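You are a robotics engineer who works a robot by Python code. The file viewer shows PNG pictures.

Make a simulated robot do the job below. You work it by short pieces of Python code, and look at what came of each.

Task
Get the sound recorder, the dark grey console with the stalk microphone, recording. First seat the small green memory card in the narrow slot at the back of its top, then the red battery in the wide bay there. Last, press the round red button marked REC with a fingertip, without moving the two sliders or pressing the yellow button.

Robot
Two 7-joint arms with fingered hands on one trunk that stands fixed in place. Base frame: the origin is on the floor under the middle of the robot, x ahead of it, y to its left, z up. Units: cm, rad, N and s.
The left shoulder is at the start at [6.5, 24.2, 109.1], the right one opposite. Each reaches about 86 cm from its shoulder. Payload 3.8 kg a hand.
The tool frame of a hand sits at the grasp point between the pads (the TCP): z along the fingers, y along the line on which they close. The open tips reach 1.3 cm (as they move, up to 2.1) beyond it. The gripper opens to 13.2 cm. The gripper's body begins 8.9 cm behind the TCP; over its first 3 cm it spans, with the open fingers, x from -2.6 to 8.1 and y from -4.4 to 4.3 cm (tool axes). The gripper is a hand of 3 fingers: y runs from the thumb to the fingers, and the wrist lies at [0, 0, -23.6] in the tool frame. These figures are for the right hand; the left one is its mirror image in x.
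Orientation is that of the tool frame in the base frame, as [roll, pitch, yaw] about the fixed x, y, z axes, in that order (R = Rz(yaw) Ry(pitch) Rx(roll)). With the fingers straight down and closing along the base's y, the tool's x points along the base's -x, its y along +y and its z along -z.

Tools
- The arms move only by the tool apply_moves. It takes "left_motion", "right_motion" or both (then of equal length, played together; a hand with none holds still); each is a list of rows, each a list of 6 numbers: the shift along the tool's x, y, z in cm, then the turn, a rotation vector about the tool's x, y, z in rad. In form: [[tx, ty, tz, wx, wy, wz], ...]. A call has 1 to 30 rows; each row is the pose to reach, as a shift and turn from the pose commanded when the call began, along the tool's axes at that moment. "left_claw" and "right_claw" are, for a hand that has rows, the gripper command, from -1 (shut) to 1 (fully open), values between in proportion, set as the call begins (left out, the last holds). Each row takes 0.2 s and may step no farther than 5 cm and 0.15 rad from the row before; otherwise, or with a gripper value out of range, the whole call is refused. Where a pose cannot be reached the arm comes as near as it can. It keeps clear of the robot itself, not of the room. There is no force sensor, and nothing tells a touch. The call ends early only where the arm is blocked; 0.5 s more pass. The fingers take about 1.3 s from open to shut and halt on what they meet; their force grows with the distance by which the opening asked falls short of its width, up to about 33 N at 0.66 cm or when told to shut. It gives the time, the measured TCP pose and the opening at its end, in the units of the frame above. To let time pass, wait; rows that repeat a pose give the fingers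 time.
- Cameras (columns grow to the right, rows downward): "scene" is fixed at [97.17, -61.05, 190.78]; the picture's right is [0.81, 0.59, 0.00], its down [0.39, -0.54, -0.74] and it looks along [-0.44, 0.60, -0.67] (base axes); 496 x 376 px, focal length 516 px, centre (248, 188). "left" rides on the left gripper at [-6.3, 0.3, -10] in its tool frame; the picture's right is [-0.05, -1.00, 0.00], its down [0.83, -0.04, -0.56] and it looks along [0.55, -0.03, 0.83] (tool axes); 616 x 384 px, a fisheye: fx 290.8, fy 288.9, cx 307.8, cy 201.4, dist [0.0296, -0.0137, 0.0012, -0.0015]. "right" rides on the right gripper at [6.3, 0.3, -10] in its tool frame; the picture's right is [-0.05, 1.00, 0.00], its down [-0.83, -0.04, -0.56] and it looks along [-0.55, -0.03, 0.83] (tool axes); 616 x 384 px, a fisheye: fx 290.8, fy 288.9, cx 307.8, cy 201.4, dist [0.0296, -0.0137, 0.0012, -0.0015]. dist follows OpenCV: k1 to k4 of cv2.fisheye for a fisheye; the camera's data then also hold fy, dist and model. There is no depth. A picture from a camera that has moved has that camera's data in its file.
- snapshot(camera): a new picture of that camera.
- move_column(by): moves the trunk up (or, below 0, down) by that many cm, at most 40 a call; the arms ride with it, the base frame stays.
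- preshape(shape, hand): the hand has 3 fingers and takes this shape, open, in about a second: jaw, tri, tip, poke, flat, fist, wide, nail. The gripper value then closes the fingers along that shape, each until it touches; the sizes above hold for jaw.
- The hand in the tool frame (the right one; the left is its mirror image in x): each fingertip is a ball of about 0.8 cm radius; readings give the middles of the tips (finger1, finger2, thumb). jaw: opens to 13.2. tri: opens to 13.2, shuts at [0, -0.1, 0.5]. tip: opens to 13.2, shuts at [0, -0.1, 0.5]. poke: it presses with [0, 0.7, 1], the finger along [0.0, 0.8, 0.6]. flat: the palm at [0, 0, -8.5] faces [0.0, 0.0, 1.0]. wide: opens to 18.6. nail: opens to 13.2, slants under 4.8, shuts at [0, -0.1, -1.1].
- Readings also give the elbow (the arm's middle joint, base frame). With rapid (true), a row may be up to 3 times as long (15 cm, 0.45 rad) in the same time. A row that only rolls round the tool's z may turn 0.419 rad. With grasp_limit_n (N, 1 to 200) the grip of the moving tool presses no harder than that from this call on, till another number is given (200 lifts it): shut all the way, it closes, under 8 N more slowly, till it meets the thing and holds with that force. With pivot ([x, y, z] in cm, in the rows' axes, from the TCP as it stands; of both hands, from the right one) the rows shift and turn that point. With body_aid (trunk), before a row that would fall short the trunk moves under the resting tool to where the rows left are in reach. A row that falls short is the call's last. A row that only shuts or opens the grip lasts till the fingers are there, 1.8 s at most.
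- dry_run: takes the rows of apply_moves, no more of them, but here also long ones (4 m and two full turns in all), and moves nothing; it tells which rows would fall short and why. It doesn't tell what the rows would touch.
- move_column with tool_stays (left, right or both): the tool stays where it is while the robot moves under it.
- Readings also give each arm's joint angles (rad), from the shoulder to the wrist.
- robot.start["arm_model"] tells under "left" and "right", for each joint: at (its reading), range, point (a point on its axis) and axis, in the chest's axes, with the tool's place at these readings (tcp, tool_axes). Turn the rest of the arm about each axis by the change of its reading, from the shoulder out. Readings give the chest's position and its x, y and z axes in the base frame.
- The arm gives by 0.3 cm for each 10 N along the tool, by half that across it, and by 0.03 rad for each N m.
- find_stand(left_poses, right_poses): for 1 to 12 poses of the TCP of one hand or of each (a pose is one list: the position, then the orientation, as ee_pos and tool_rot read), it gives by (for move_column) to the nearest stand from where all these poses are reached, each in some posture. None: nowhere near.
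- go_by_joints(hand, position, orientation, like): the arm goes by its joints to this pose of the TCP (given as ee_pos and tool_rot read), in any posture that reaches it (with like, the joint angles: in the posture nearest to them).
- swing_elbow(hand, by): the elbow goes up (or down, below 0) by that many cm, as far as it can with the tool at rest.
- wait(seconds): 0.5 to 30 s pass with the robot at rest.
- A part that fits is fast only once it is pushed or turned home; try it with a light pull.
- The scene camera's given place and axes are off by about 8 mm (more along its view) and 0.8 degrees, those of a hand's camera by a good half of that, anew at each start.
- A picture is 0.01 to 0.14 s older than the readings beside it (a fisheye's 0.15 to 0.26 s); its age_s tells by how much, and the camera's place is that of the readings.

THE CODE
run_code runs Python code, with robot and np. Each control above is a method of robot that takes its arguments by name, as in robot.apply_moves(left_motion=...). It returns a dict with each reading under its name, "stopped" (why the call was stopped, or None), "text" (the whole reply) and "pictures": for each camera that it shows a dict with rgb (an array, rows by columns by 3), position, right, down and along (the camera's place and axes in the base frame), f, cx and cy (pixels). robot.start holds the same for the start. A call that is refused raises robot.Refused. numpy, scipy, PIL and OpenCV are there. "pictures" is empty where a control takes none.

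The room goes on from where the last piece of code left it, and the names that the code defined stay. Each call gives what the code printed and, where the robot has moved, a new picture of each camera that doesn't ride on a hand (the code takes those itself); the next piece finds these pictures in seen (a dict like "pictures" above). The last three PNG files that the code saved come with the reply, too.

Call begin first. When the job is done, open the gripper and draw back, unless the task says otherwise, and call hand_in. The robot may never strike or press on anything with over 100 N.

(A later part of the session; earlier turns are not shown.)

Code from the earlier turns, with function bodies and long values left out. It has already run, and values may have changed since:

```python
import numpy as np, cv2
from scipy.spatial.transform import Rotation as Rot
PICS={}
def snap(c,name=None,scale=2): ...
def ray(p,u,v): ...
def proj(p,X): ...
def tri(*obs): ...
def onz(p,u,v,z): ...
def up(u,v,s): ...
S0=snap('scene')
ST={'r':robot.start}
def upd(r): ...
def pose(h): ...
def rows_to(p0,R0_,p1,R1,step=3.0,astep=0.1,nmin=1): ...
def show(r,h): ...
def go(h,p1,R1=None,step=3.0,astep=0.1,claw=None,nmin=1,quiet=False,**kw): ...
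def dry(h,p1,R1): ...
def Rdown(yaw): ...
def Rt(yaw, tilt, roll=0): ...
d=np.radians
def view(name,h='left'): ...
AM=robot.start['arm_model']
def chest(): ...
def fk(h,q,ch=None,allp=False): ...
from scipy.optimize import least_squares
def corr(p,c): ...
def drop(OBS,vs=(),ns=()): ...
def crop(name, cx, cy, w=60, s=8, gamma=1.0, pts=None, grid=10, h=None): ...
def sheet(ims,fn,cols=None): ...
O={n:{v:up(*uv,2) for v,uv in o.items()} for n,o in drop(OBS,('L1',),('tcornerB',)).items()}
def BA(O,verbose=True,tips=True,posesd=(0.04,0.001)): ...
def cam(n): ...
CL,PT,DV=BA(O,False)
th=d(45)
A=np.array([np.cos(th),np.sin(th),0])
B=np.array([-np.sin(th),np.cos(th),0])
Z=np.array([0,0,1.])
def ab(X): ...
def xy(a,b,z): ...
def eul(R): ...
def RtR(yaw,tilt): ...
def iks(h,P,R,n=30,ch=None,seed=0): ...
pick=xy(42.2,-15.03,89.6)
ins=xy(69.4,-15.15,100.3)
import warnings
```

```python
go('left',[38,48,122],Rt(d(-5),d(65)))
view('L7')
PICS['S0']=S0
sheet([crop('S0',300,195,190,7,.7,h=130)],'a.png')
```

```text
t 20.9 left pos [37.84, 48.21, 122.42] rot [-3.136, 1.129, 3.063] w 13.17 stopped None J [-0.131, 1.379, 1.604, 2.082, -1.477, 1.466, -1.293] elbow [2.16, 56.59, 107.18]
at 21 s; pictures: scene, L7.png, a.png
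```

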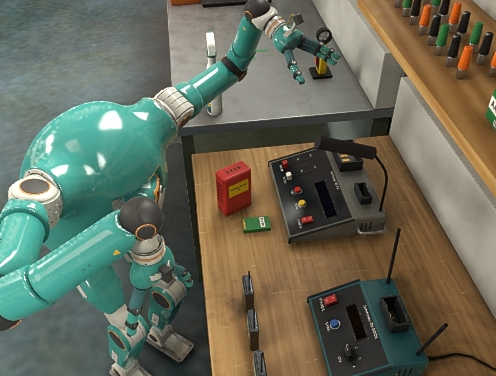

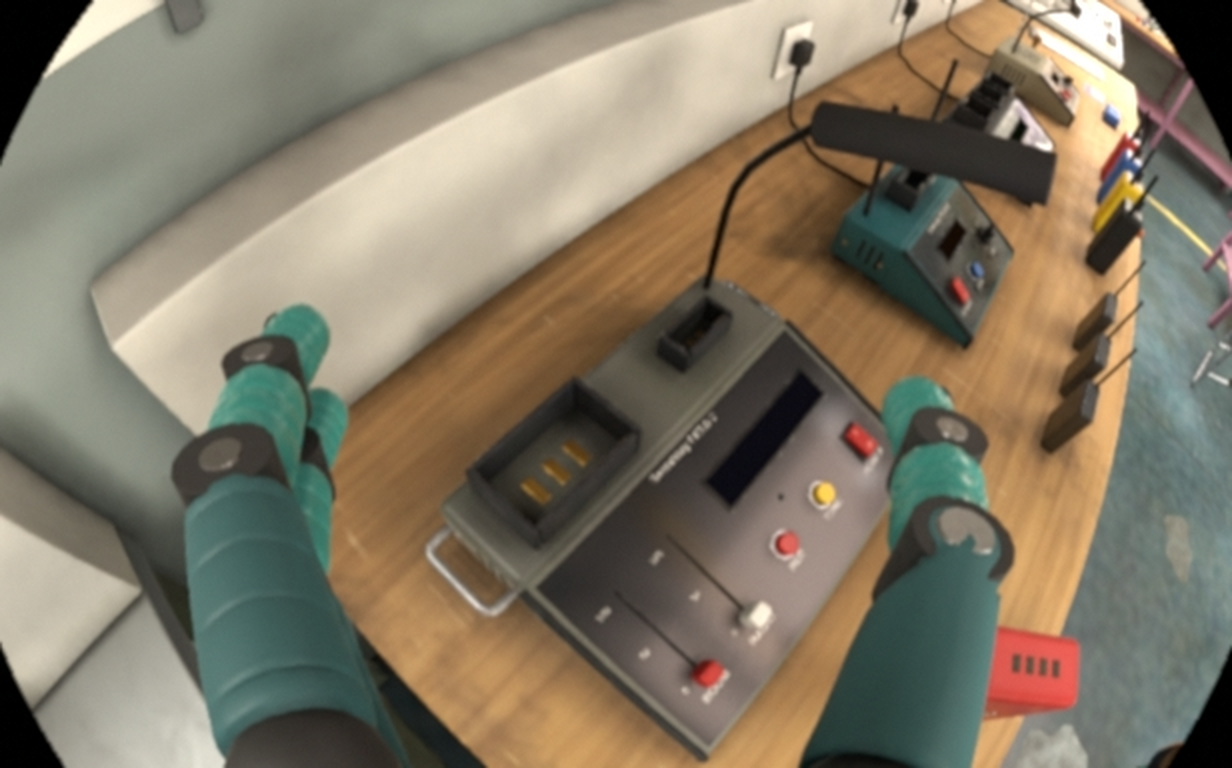

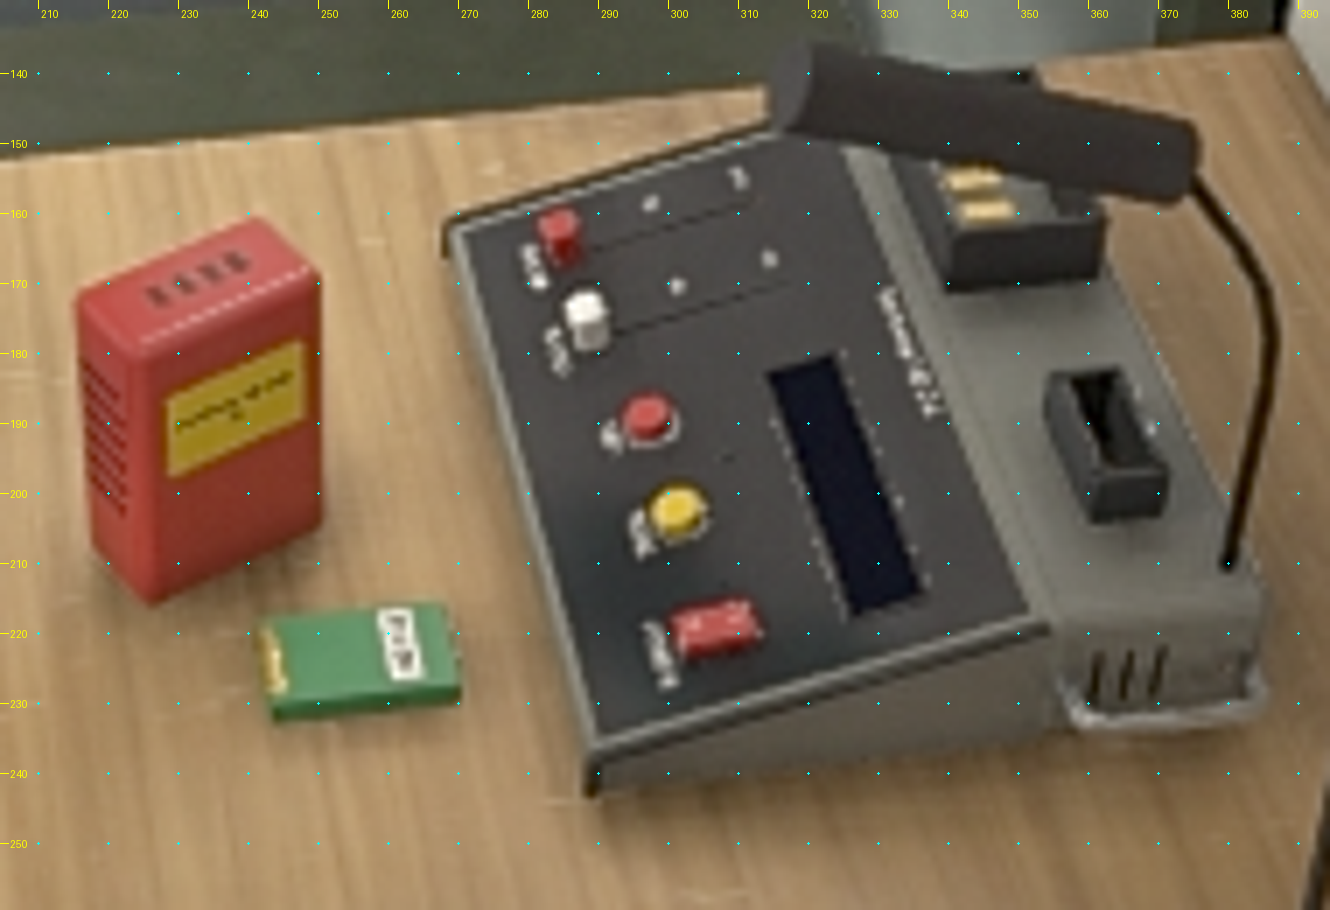

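```python
SO={'REC':(296.7,189),'yellow':(301,202),'led':(308.7,195),'dispBL':(314,182.5),'dispTL':(323.7,180),'dispBR':(326,218),'dispTR':(336.7,214.3),'micbase':(379.7,210.7),
'label':(261.6,221.4),'yl1':(247.7,178),'yl2':(228.4,186),'yl3':(228.4,186),'bat1':(238.3,167),'bat4':(226.8,171.6),'tcornerF':(191.8,153.8),'bFRb':(339.5,171.3),'white':(288.3,173.5)}
SO['yl1']=(248,189);SO['yl4']=(247.7,178);SO['yl2']=(228.6,198);SO['yl3']=(228.4,186)
def fitcam(p,obs,sd=(0.8,0.014)):
    X=np.array([PT[n] if isinstance(n,str) else n for n in obs]);uv=np.array(list(obs.values()))
    s=least_squares(lambda c:np.r_[((proj(corr(p,c),X)-uv)/0.5).ravel(),c[:3]/sd[0],c[3:]/sd[1]],np.zeros(6),loss='soft_l1')
    print(s.x[:3],np.degrees(s.x[3:]),dict(zip(obs,np.round(np.linalg.norm(proj(corr(p,s.x),X)-uv,axis=1),1).tolist())))
    return s.x
CS=fitcam(S0,SO); SC=corr(S0,CS)
c7=cam('L7')
print(proj(c7,[PT['REC'],PT['yellow'],PT['micbase']])*2+.5)
for n,a,b in [('tip',(317.5,142),(1052,179)),('rear',(373.5,153),(815,124)),('s1',(383.5,168),(752,168)),('s2',(385.5,182),(728,205))]:
    X,r=tri((SC,*a),(c7,*up(*b,2)));print(n,ab(X),r)
for n,a,b in [('TXA ant',(248.5,271.5),(1135,350)),('TXA top',(247.5,286),(1090,400)),('con FR',(289,243),None)]:
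    if b: X,r=tri((SC,*a),(c7,*up(*b,2)));print(n,ab(X),r)
    else: print(n,ab(onz(SC,*a,88.2)))
print(ab(onz(SC,244,232.3,88.2)),ab(onz(SC,270,229.3,88.2)),ab(onz(SC,243.5,230,89.45)))
```

```text
[-0.37 -0.12 -0.13] [-0.22 -0.7   0.02] {'REC': 0.4, 'yellow': 0.8, 'led': 0.5, 'dispBL': 0.3, 'dispTL': 0.4, 'dispBR': 0.8, 'dispTR': 0.6, 'micbase': 0.9, 'label': 0.2, 'yl1': 0.1, 'yl2': 0.3, 'yl3': 0.5, 'bat1': 0.4, 'bat4': 0.2, 'tcornerF': 1.0, 'bFRb': 0.3, 'white': 0.9, 'yl4': 0.2}
[[787.47 544.74]
 [824.07 494.28]
 [708.21 285.56]]
tip [ 53.89 -21.3  119.88] [0.01, 0.01]
rear [ 68.06 -20.99 114.77] [0.1, 0.1]
s1 [ 71.49 -20.66 109.35] [0.0, 0.0]
s2 [ 72.73 -20.93 104.85] [0.03, 0.03]
TXA ant [ 34.95 -42.1  102.76] [0.12, 0.12]
TXA top [ 34.93 -40.36  95.39] [0.13, 0.13]
con FR [ 48.44 -22.74  88.2 ]
[ 37.2  -17.09  88.2 ] [ 44.35 -17.08  88.2 ] [ 37.04 -17.39  89.45]
at 21 s; pictures: none, as the robot has not moved
```

```python
def path(h,wps,step=5,astep=0.15):
    p0,R0_=pose(h);rows=[];pp,RR=p0,R0_
    for p1,R1 in wps:
        p1=np.array(p1,float);rv=Rot.from_matrix(RR.T@R1).as_rotvec()
        n=max(1,int(np.ceil(np.linalg.norm(p1-pp)/step)),int(np.ceil(np.linalg.norm(rv)/astep)))
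        for i in range(1,n+1):
            p=pp+(p1-pp)*i/n;R=RR@Rot.from_rotvec(rv*i/n).as_matrix()
            rows.append(list(map(float,np.r_[R0_.T@(p-p0),Rot.from_matrix(R0_.T@R).as_rotvec()])))
        pp,RR=p1,R1
    return rows
def drypath(h,wps,step=8,astep=0.25):
    rows=path(h,wps,step,astep); r=robot.dry_run(**{h+'_motion':rows}); print(len(rows),r['text'])
W=[([46,-22,113],RtR(d(150),0)),(xy(30,-38,112),RtR(d(70),d(15))),(xy(37,-27,108),RtR(d(45),d(30)))]
drypath('right',W)
drypath('right',W+[(xy(42.2,-15,105),RtR(d(45),0)),(pick,RtR(d(45),0))],10,0.3)
```

```text
12 every row is in reach
right fingertips at the last pose, as now bent (base frame): [[51.4, 2.7, 108.2], [49.9, 1.2, 107.0], [40.1, 12.4, 107.7]]
13 every row is in reach
right fingertips at the last pose, as now bent (base frame): [[46.6, 14.8, 89.2], [44.9, 13.1, 89.2], [35.2, 24.4, 89.3]]
at 21 s; pictures: scene
```

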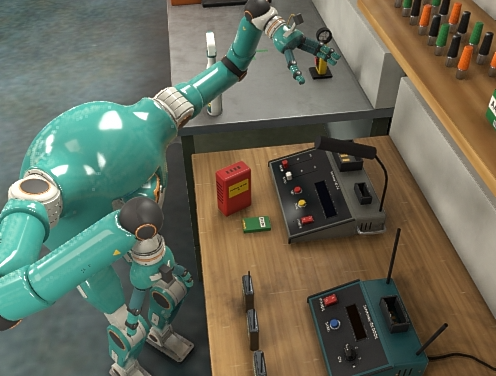

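```python
go('right',*W[0]); go('right',*W[1]); view('R1','right'); go('right',*W[2]); view('R2','right')
print(ST['r']['right_fingertips'],ST['r']['chest position'])
```

```text
t 23.1 right pos [45.96, -22.19, 112.99] rot [-3.142, 0.003, 2.618] w 13.19 stopped None J [2.346, 1.316, -1.295, 1.696, 2.056, -1.899, -0.052] elbow [28.65, -43.87, 126.01]
t 26.5 right pos [48.17, -5.57, 112.07] rot [-3.14, -0.265, 1.22] w 13.19 stopped None J [2.459, 1.077, -1.438, 1.662, 2.131, -1.477, 1.51] elbow [31.83, -36.96, 128.2]
t 28.6 right pos [45.19, 7.09, 107.99] rot [-3.138, -0.519, 0.781] w 13.19 stopped None J [2.569, 0.883, -1.557, 1.932, 1.794, -1.061, 2.428] elbow [32.69, -30.86, 131.01]
[[1.21, 7.46, 0.55], [-1.25, 7.38, 0.45], [-0.01, -7.49, 0.44]] [3.34, 0.0, 110.14]
at 29 s; pictures: scene, R1.png, R2.png
```

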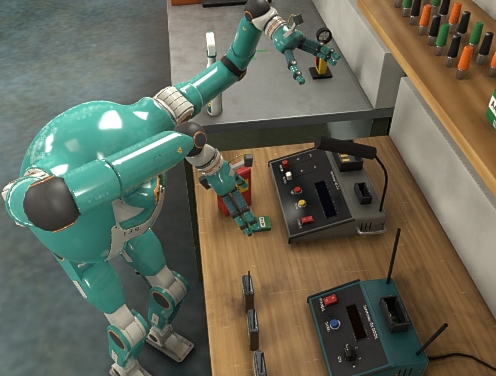

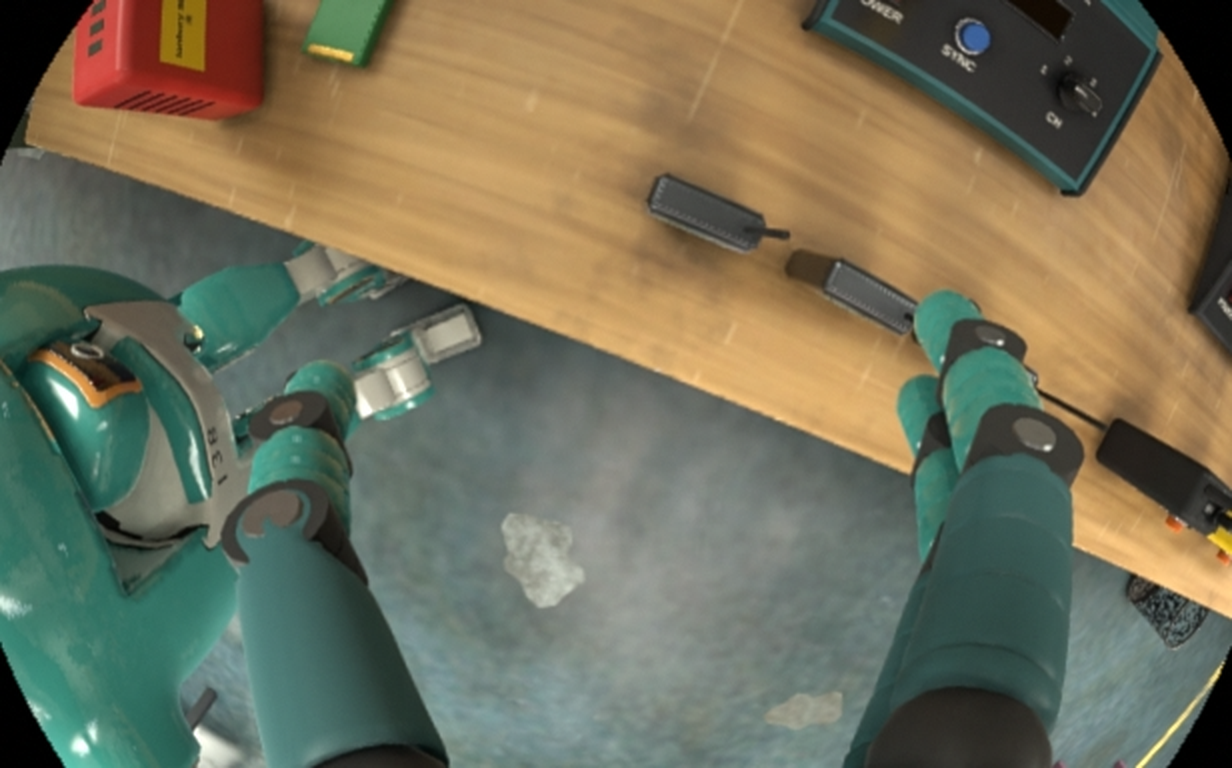

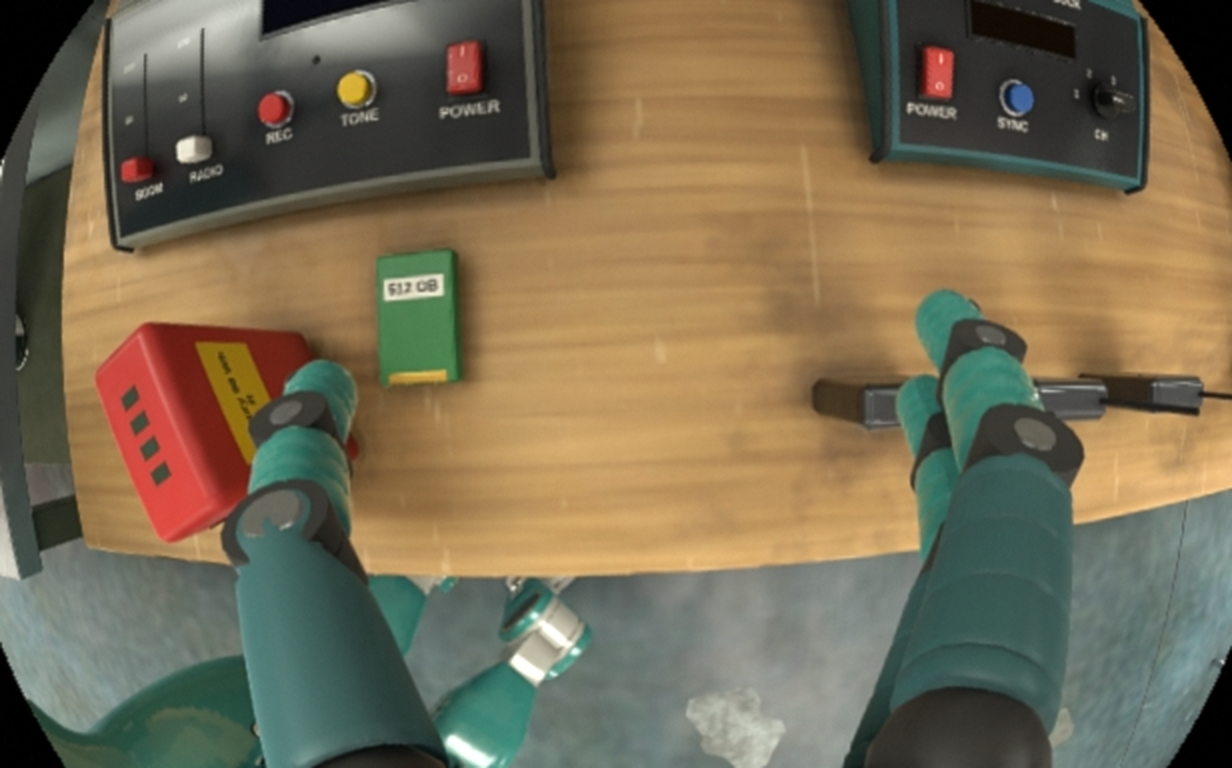

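```python
R0r=RtR(d(45),0);R90=RtR(d(45),d(90))
Wp=[(xy(42.2,-15,103),R0r),(pick,R0r),(xy(42.2,-17,104),R0r),(xy(50,-17,104),RtR(d(45),d(45))),(xy(62,-15,104),R90),(xy(69.4,-15.15,104),R90),(ins,R90)]
drypath('right',Wp,8,0.2)
def swivel(h,P,R,n=40):
    S=fk(h,ST['r'][h+'_joint angles'],allp=True)[2][1]
    out=[]
    for q in iks(h,P,R,n):
        pts=fk(h,q,allp=True)[2]; out.append((q[5]>0,pts[3][2],q,ab(pts[3])))
    for o in sorted(out,key=lambda o:o[:2]): print('   ',o[2],o[3])
for P,R in [Wp[3],Wp[4],Wp[6]]:
    print(ab(P)); swivel('right',P,R,30)
```

```text
17 every row is in reach
right fingertips at the last pose, as now bent (base frame): [[65.3, 33.5, 101.6], [65.3, 33.5, 99.2], [54.7, 44.0, 100.3]]
[ 50. -17. 104.]
    [ 1.57 -0.24 -0.4   1.67  0.25 -1.87  1.93] [ 17.94 -26.57  96.88]
    [ 1.86  0.18 -0.82  1.69  0.79 -1.59  2.41] [ 17.08 -37.86 106.68]
    [ 1.96  0.27 -0.95  1.69  0.91 -1.48  2.51] [ 16.45 -39.49 110.45]
    [ 2.15  0.39 -1.18  1.7   1.07 -1.27  2.65] [ 15.16 -40.51 117.09]
    [ 2.96  0.31 -2.13  1.69  1.67 -0.34  2.9 ] [  9.82 -26.33 136.72]
    [ 1.6  -0.18 -0.45  1.67 -2.81  1.85 -1.14] [ 17.99 -28.51  97.75]
    [ 1.92  0.24 -0.9   1.69 -2.27  1.52 -0.66] [ 16.69 -38.99 109.09]
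    [ 2.15  0.39 -1.18  1.7  -2.07  1.27 -0.49] [ 15.19 -40.5  116.97]
    [ 2.18  0.4  -1.22  1.7  -2.05  1.23 -0.47] [ 14.95 -40.47 118.08]
    [ 2.29  0.43 -1.34  1.7  -1.97  1.12 -0.41] [ 14.19 -39.98 121.54]
    [ 2.35  0.45 -1.42  1.7  -1.93  1.05 -0.38] [ 13.76 -39.49 123.34]
[ 62. -15. 104.]
    [ 1.19 -0.4  -0.47  1.42 -0.25 -0.66  1.85] [ 13.06 -20.07  88.89]
    [ 1.19 -0.4  -0.47  1.42 -0.25 -0.66  1.85] [ 13.06 -20.09  88.89]
    [ 1.19 -0.4  -0.47  1.42 -0.25 -0.66  1.86] [ 13.08 -20.22  88.9 ]
    [ 1.19 -0.39 -0.47  1.42 -0.25 -0.66  1.86] [ 13.09 -20.27  88.91]
    [ 1.63  0.05 -1.05  1.44 -0.25 -0.84  2.81] [ 16.29 -34.3   98.11]
    [ 1.75  0.11 -1.18  1.45 -0.22 -0.87  3.  ] [ 16.97 -35.76 101.6 ]
    [ 1.37 -0.16 -0.73  1.43  2.86  0.74 -0.82] [ 14.47 -27.75  91.33]
    [ 1.37 -0.16 -0.73  1.43  2.86  0.74 -0.81] [ 14.51 -27.92  91.43]
[ 69.4  -15.15 100.3 ]
    [ 1.46 -0.4  -0.42  0.9  -0.46 -0.37  2.24] [ 17.08 -21.36  94.59]
    [ 1.46 -0.39 -0.43  0.9  -0.46 -0.37  2.26] [ 17.1  -21.5   94.62]
    [ 1.59 -0.23 -0.79  0.91 -0.47 -0.47  2.72] [ 18.08 -25.95  96.98]
    [ 1.66 -0.18 -0.92  0.92 -0.45 -0.51  2.89] [ 18.51 -27.32  98.45]
    [ 1.87 -0.08 -1.32  0.92 -0.35 -0.61 -2.97] [ 19.78 -29.52 103.86]
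    [ 1.88 -0.07 -1.34  0.92 -0.34 -0.62 -2.94] [ 19.86 -29.56 104.22]
    [ 2.05 -0.06 -1.63  0.92 -0.24 -0.67 -2.65] [ 20.61 -29.09 108.49]
    [ 1.46 -0.4  -0.42  0.9   2.69  0.37 -0.91] [ 17.07 -21.29  94.58]
    [ 1.5  -0.34 -0.55  0.91  2.67  0.4  -0.73] [ 17.38 -22.99  95.13]
    [ 1.56 -0.26 -0.71  0.91  2.67  0.45 -0.51] [ 17.84 -25.03  96.26]
at 29 s; pictures: scene
```

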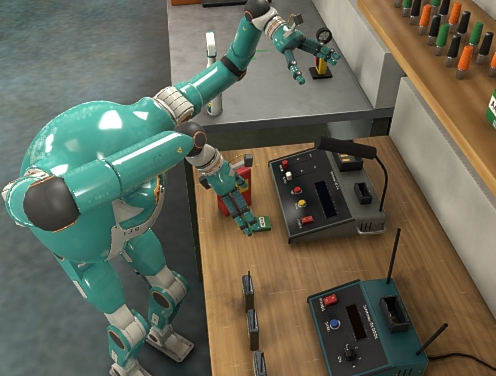

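```python
go('right',xy(43,-19,104),RtR(d(45),d(30)),claw=0.2); view('R3','right')
go('right',xy(52,-19,105),RtR(d(45),d(55))); view('R4','right')
```

```text
t 30.3 right pos [43.98, 17.02, 103.9] rot [-3.14, -0.524, 0.784] w 8.41 stopped None J [2.578, 0.565, -1.6, 1.761, 1.705, -0.991, 2.59] elbow [34.15, -20.48, 130.4]
t 32.4 right pos [50.13, 23.35, 105.08] rot [3.138, -0.961, 0.794] w 7.76 stopped None J [2.428, 0.504, -1.58, 1.761, 0.998, -0.859, 2.974] elbow [36.89, -19.53, 125.6]
at 33 s; pictures: scene, R3.png, R4.png
```

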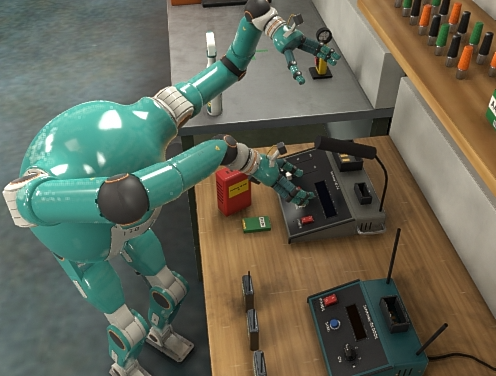

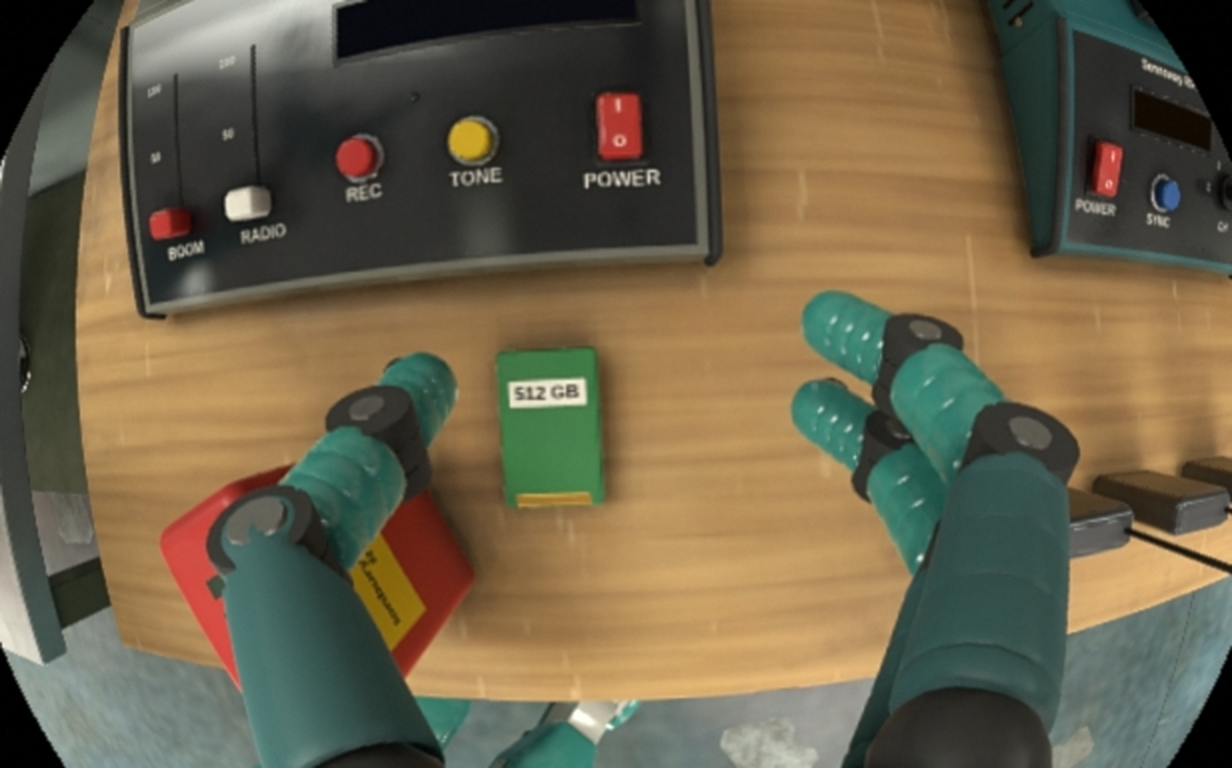

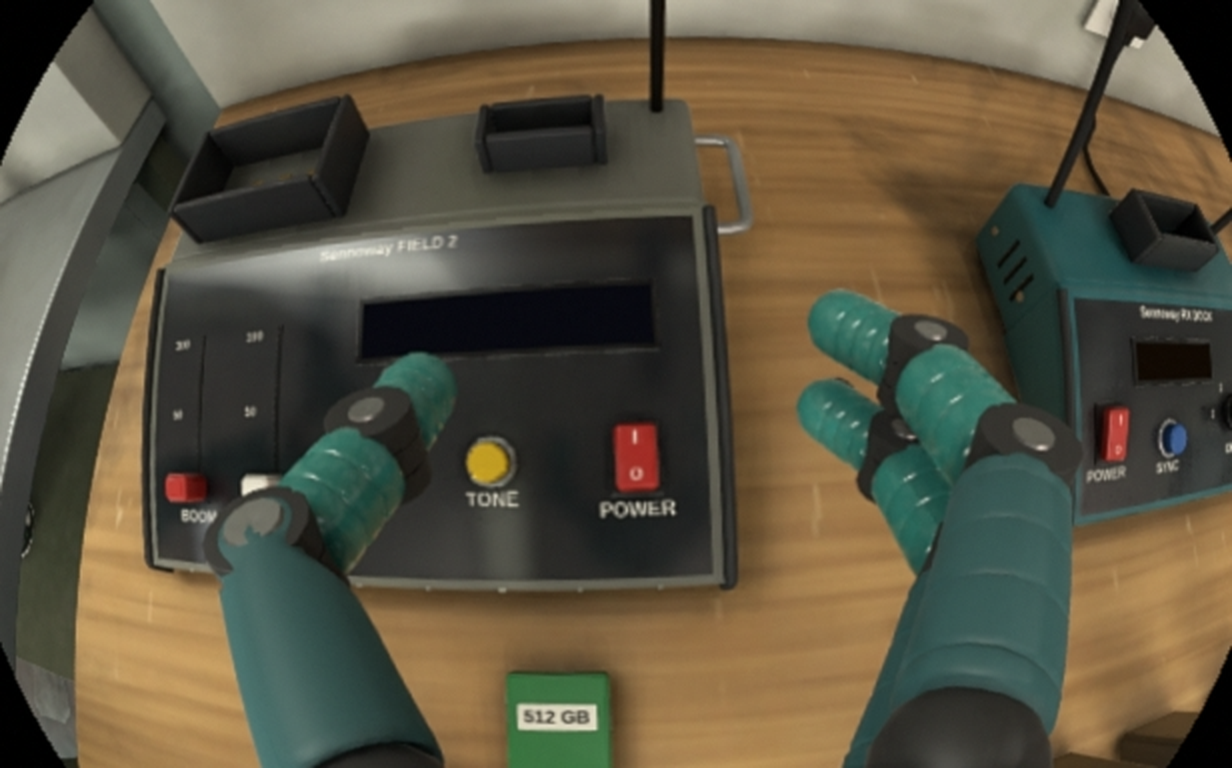

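```python
r=upd(robot.swing_elbow(hand='right',by=-22)); show(r,'right'); print(r['text'][:200])
drypath('right',[(xy(60,-18,105),RtR(d(45),d(80)))])
```

```text
t 34.5 right pos [50.16, 23.37, 105.09] rot [3.139, -0.959, 0.795] w 7.76 stopped None J [1.768, 0.208, -0.791, 1.742, 0.625, -1.478, 2.365] elbow [39.01, -16.31, 103.98]
time: 34.5
left_ee_pos: [37.97, 48.17, 122.31]
left_tool_rot: [-3.136, 1.133, 3.061]
left_width: 13.17
left_shape: jaw
left_fingertips: [[-1.23, 7.36, 0.5], [1.22, 7.39, 0.56], [-0.02, -7.49, 0.4]]
le
2 every row is in reach
right fingertips at the last pose, as now bent (base frame): [[58.9, 26.8, 106.2], [58.6, 26.5, 103.8], [51.9, 33.3, 105.0]]
at 35 s; pictures: scene
```

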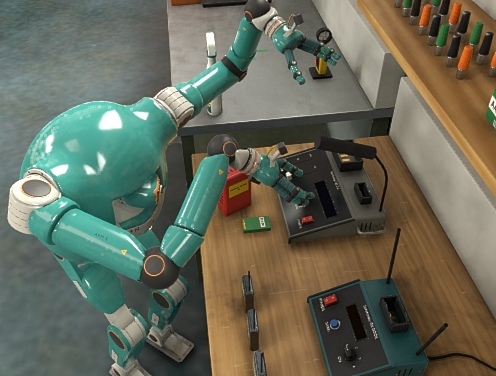

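```python
go('right',xy(60,-18,105),RtR(d(45),d(80))); view('R5','right')
go('right',xy(66,-15.2,103),RtR(d(45),d(87))); view('R6','right'); view('L8')
```

```text
t 36.1 right pos [55.06, 29.55, 105.0] rot [3.11, -1.401, 0.81] w 7.76 stopped None J [1.62, 0.112, -0.906, 1.578, 0.075, -0.99, 2.498] elbow [36.51, -14.66, 98.43]
t 37.6 right pos [57.42, 36.04, 102.93] rot [-3.125, -1.513, 0.77] w 7.76 stopped None J [1.62, -0.087, -0.899, 1.204, -0.192, -0.705, 2.62] elbow [33.6, -9.04, 97.91]
at 39 s; pictures: scene, R5.png, R6.png, L8.png
```

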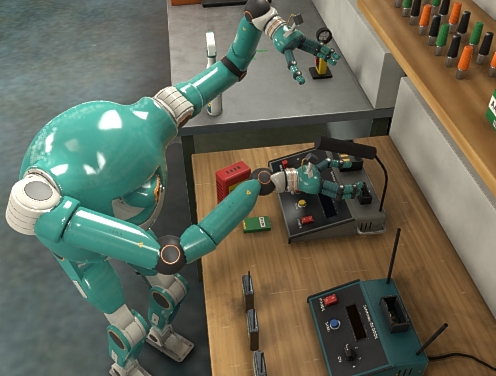

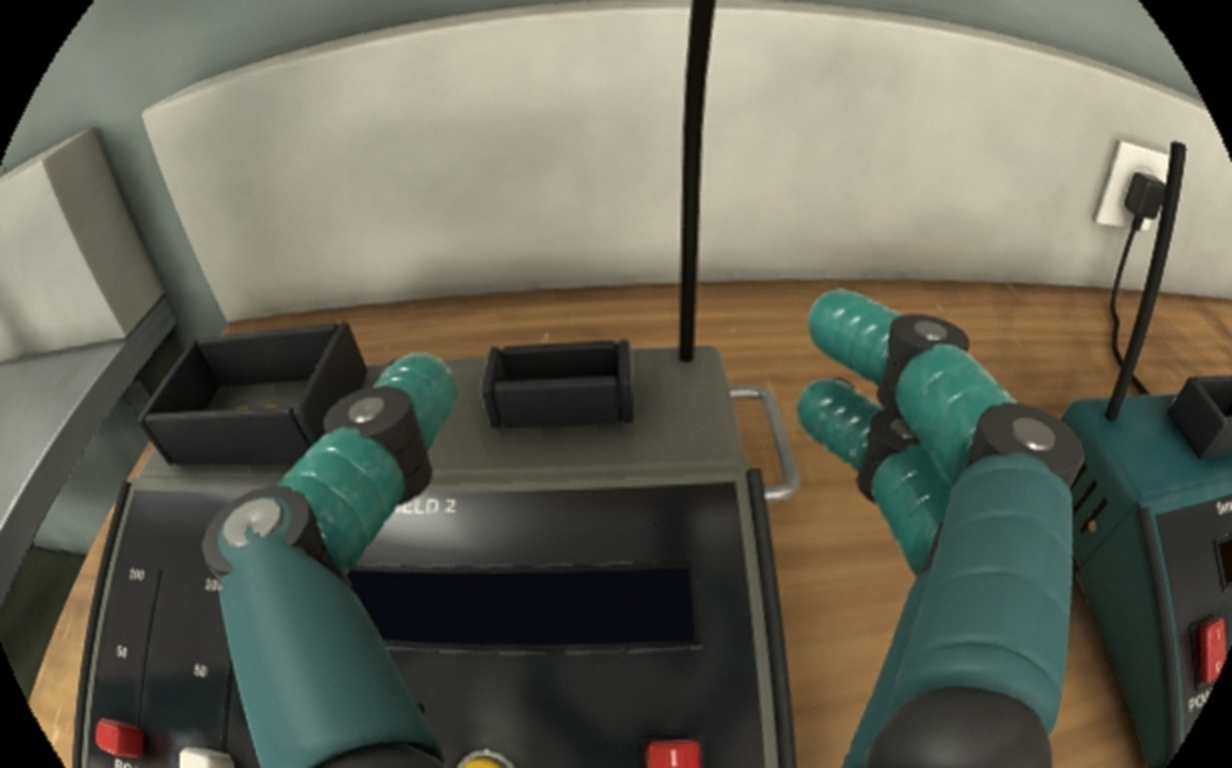

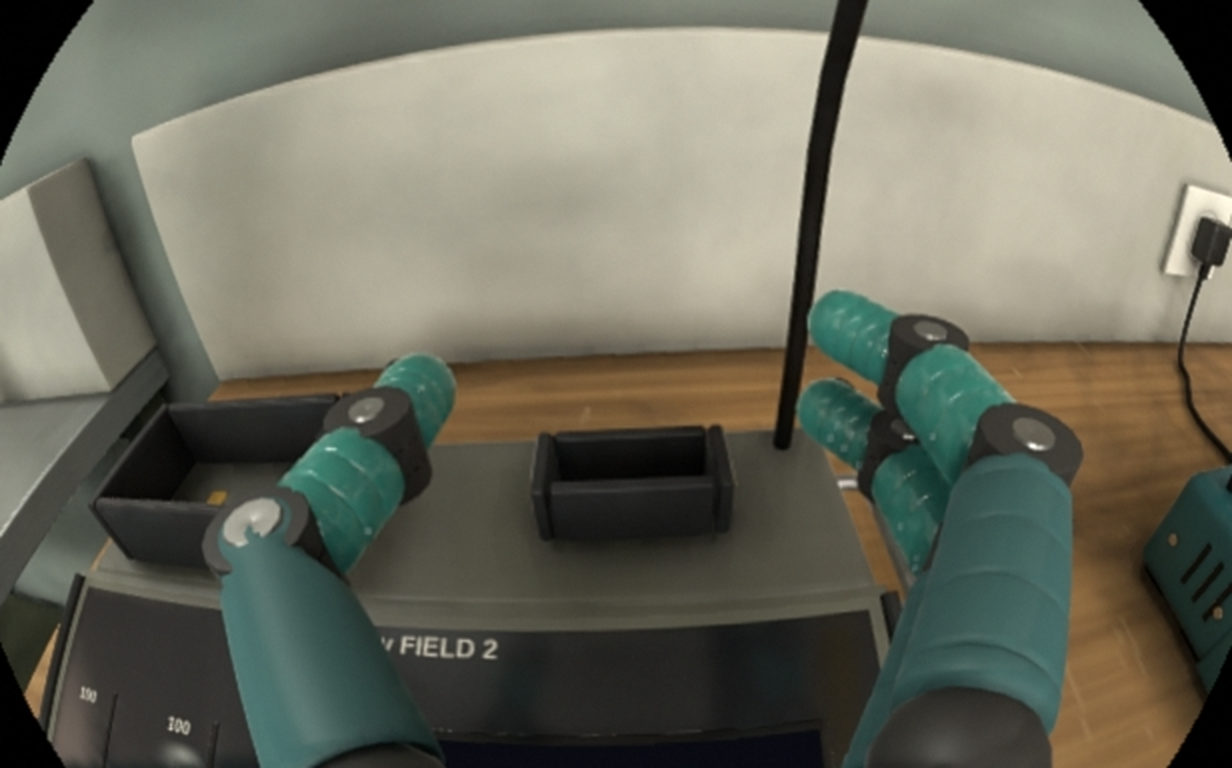

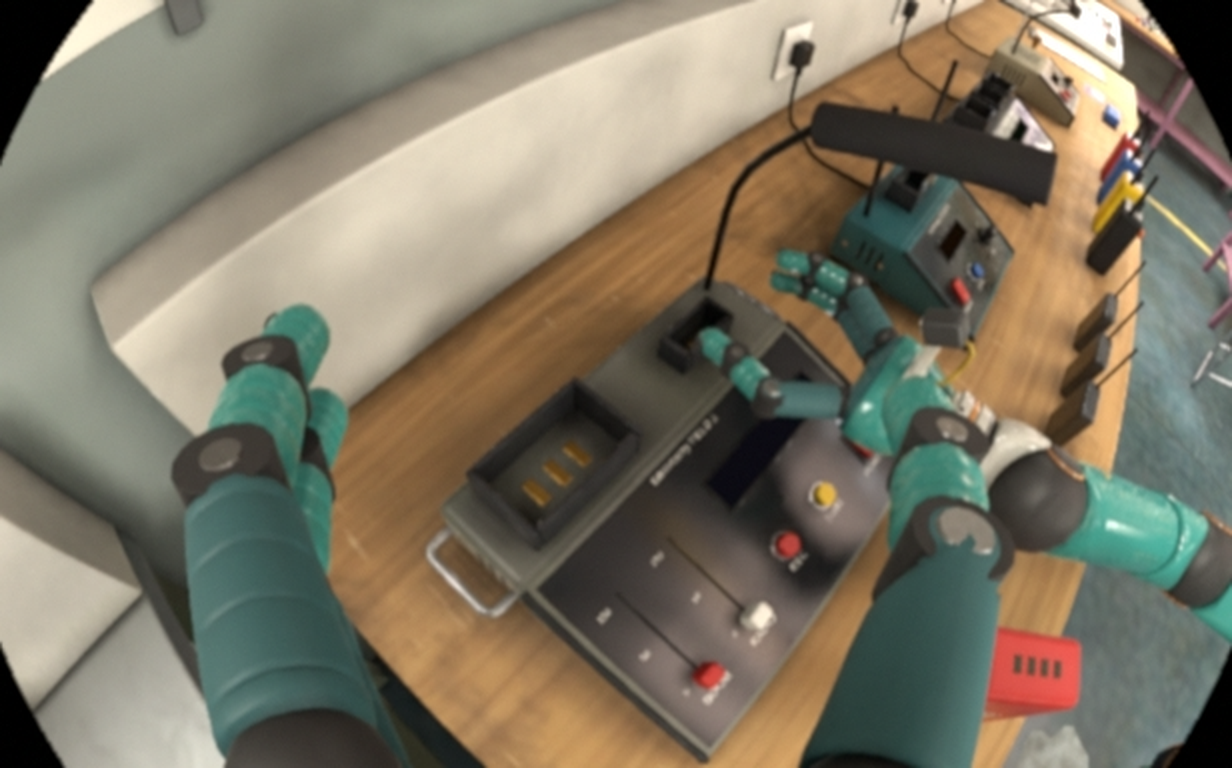

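```python
sheet([crop('R2',209,158,80,7),crop('R3',275,214,90,7),crop('R4',280,358,70,7)],'a.png',3)
sheet([crop('R4',285,62,110,7,.5,h=60),crop('R5',295,190,110,7,.5,h=70),crop('R6',335,240,150,7,.5,h=80)],'b.png',1)
sheet([crop('R6',205,195,60,8),crop('R6',425,185,90,8),crop('R2',160,195,60,8),crop('R2',470,180,90,8)],'c.png',4)
for n in ['R2','R3','R4','R5','R6']:
    print(n,{k:np.round(proj(PICS[n],PT[k])[0],1).tolist() for k in ['REC','yellow','led','dispBL','dispBR','label','micbase']})
print(ST['r']['right_fingertips'])
```

```text
R2 {'REC': [133.3, 52.1], 'yellow': [174.2, 41.9], 'led': [155.1, 27.5], 'dispBL': [128.5, 15.2], 'dispBR': [239.0, -11.2], 'label': [203.0, 142.5], 'micbase': [250.5, -95.6]}
R3 {'REC': [172.9, 76.9], 'yellow': [230.3, 67.6], 'led': [201.9, 46.1], 'dispBL': [164.0, 27.3], 'dispBR': [315.0, 5.7], 'label': [268.8, 196.0], 'micbase': [317.1, -99.2]}
R4 {'REC': [182.3, 231.3], 'yellow': [240.0, 230.3], 'led': [212.7, 203.4], 'dispBL': [176.3, 177.3], 'dispBR': [325.4, 169.4], 'label': [274.4, 360.4], 'micbase': [327.6, 50.4]}
R5 {'REC': [161.6, 387.0], 'yellow': [234.4, 396.2], 'led': [201.1, 358.5], 'dispBL': [158.8, 320.1], 'dispBR': [344.2, 323.5], 'label': [276.9, 541.1], 'micbase': [341.5, 177.6]}
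R6 {'REC': [166.8, 495.6], 'yellow': [266.8, 513.5], 'led': [218.0, 466.0], 'dispBL': [157.8, 412.8], 'dispBR': [411.3, 418.8], 'label': [319.1, 626.5], 'micbase': [389.7, 222.9]}
[[1.26, 4.7, 0.5], [-1.18, 4.63, 0.52], [0.02, -4.87, 0.37]]
at 39 s; pictures: a.png, b.png
```

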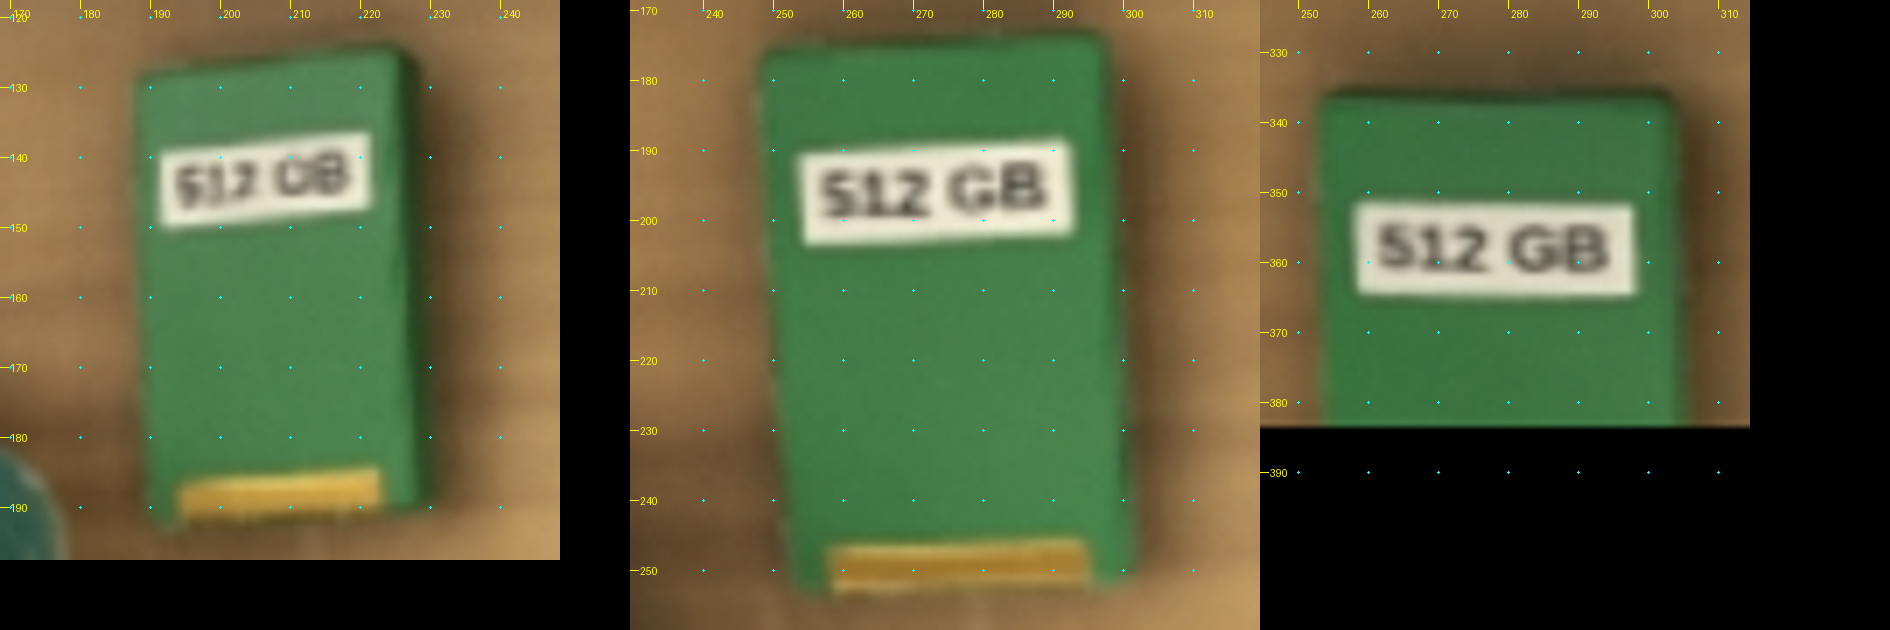

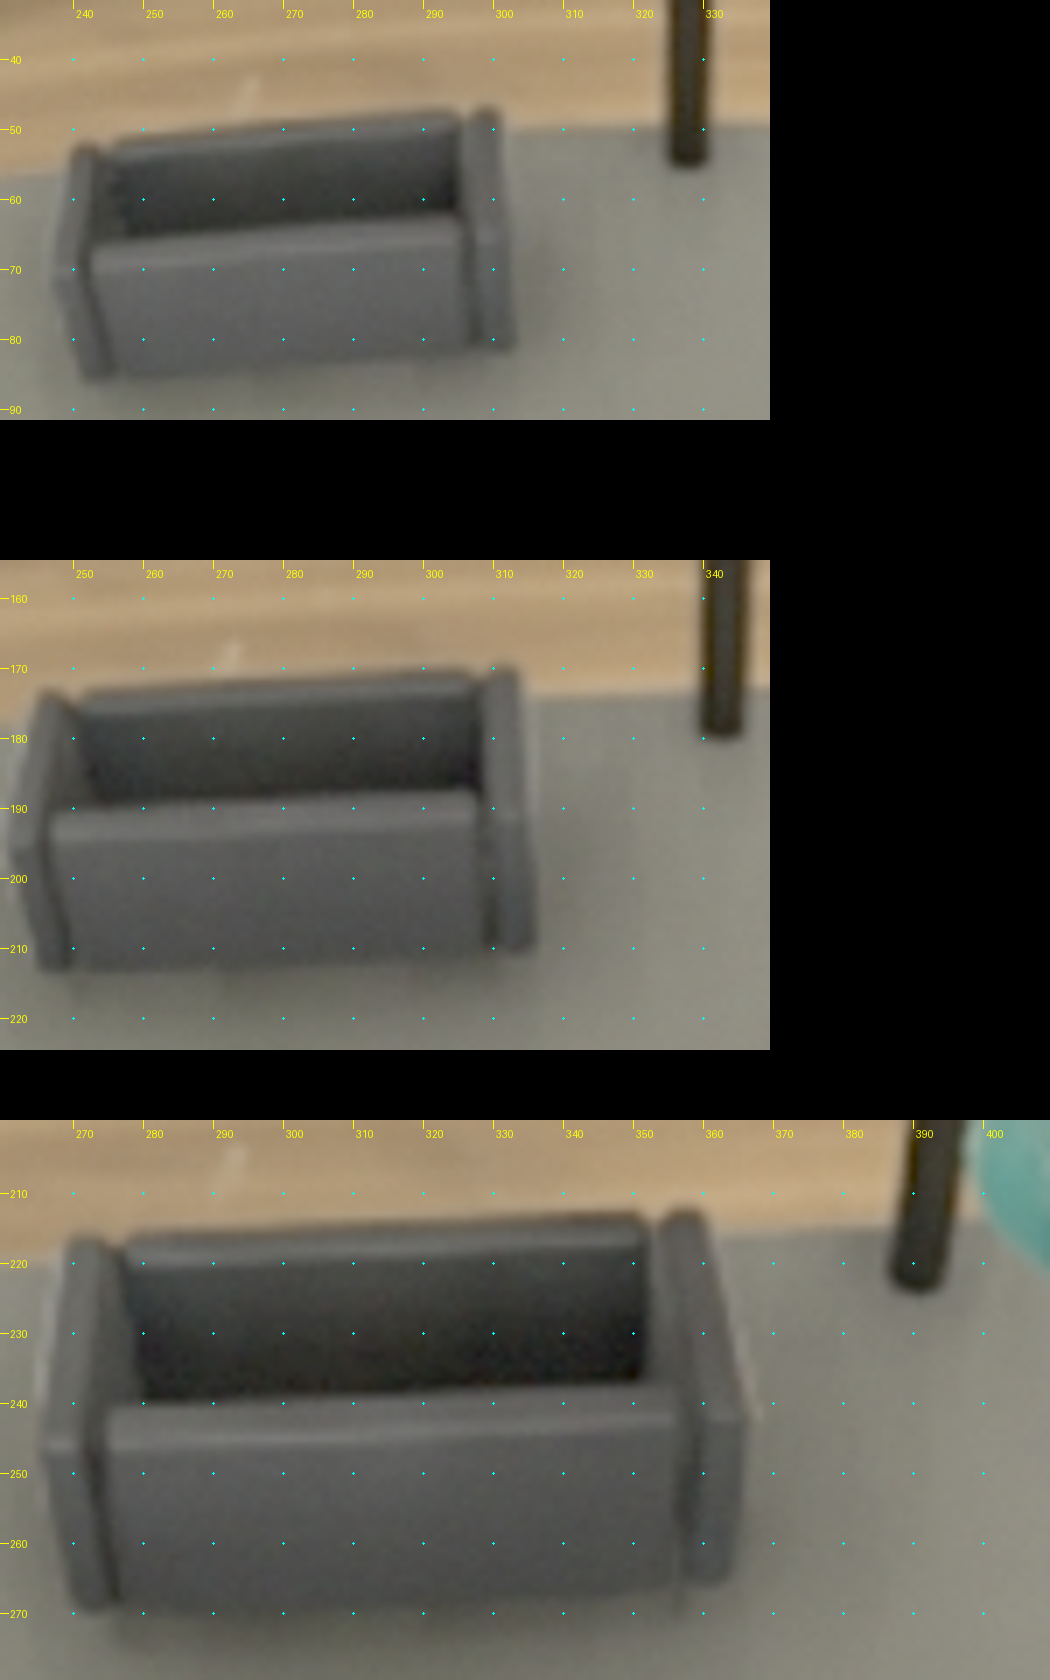

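```python
sheet([crop('R6',205,195,70,7),crop('R6',425,180,80,7),crop('R2',160,195,70,7),crop('R2',470,180,80,7)],'c.png',2)
sheet([crop('R3',245,50,180,6,.5,h=100),crop('R4',255,190,180,6,.5,h=120)],'a.png',1)
```

```text
at 39 s; pictures: c.png, a.png
```

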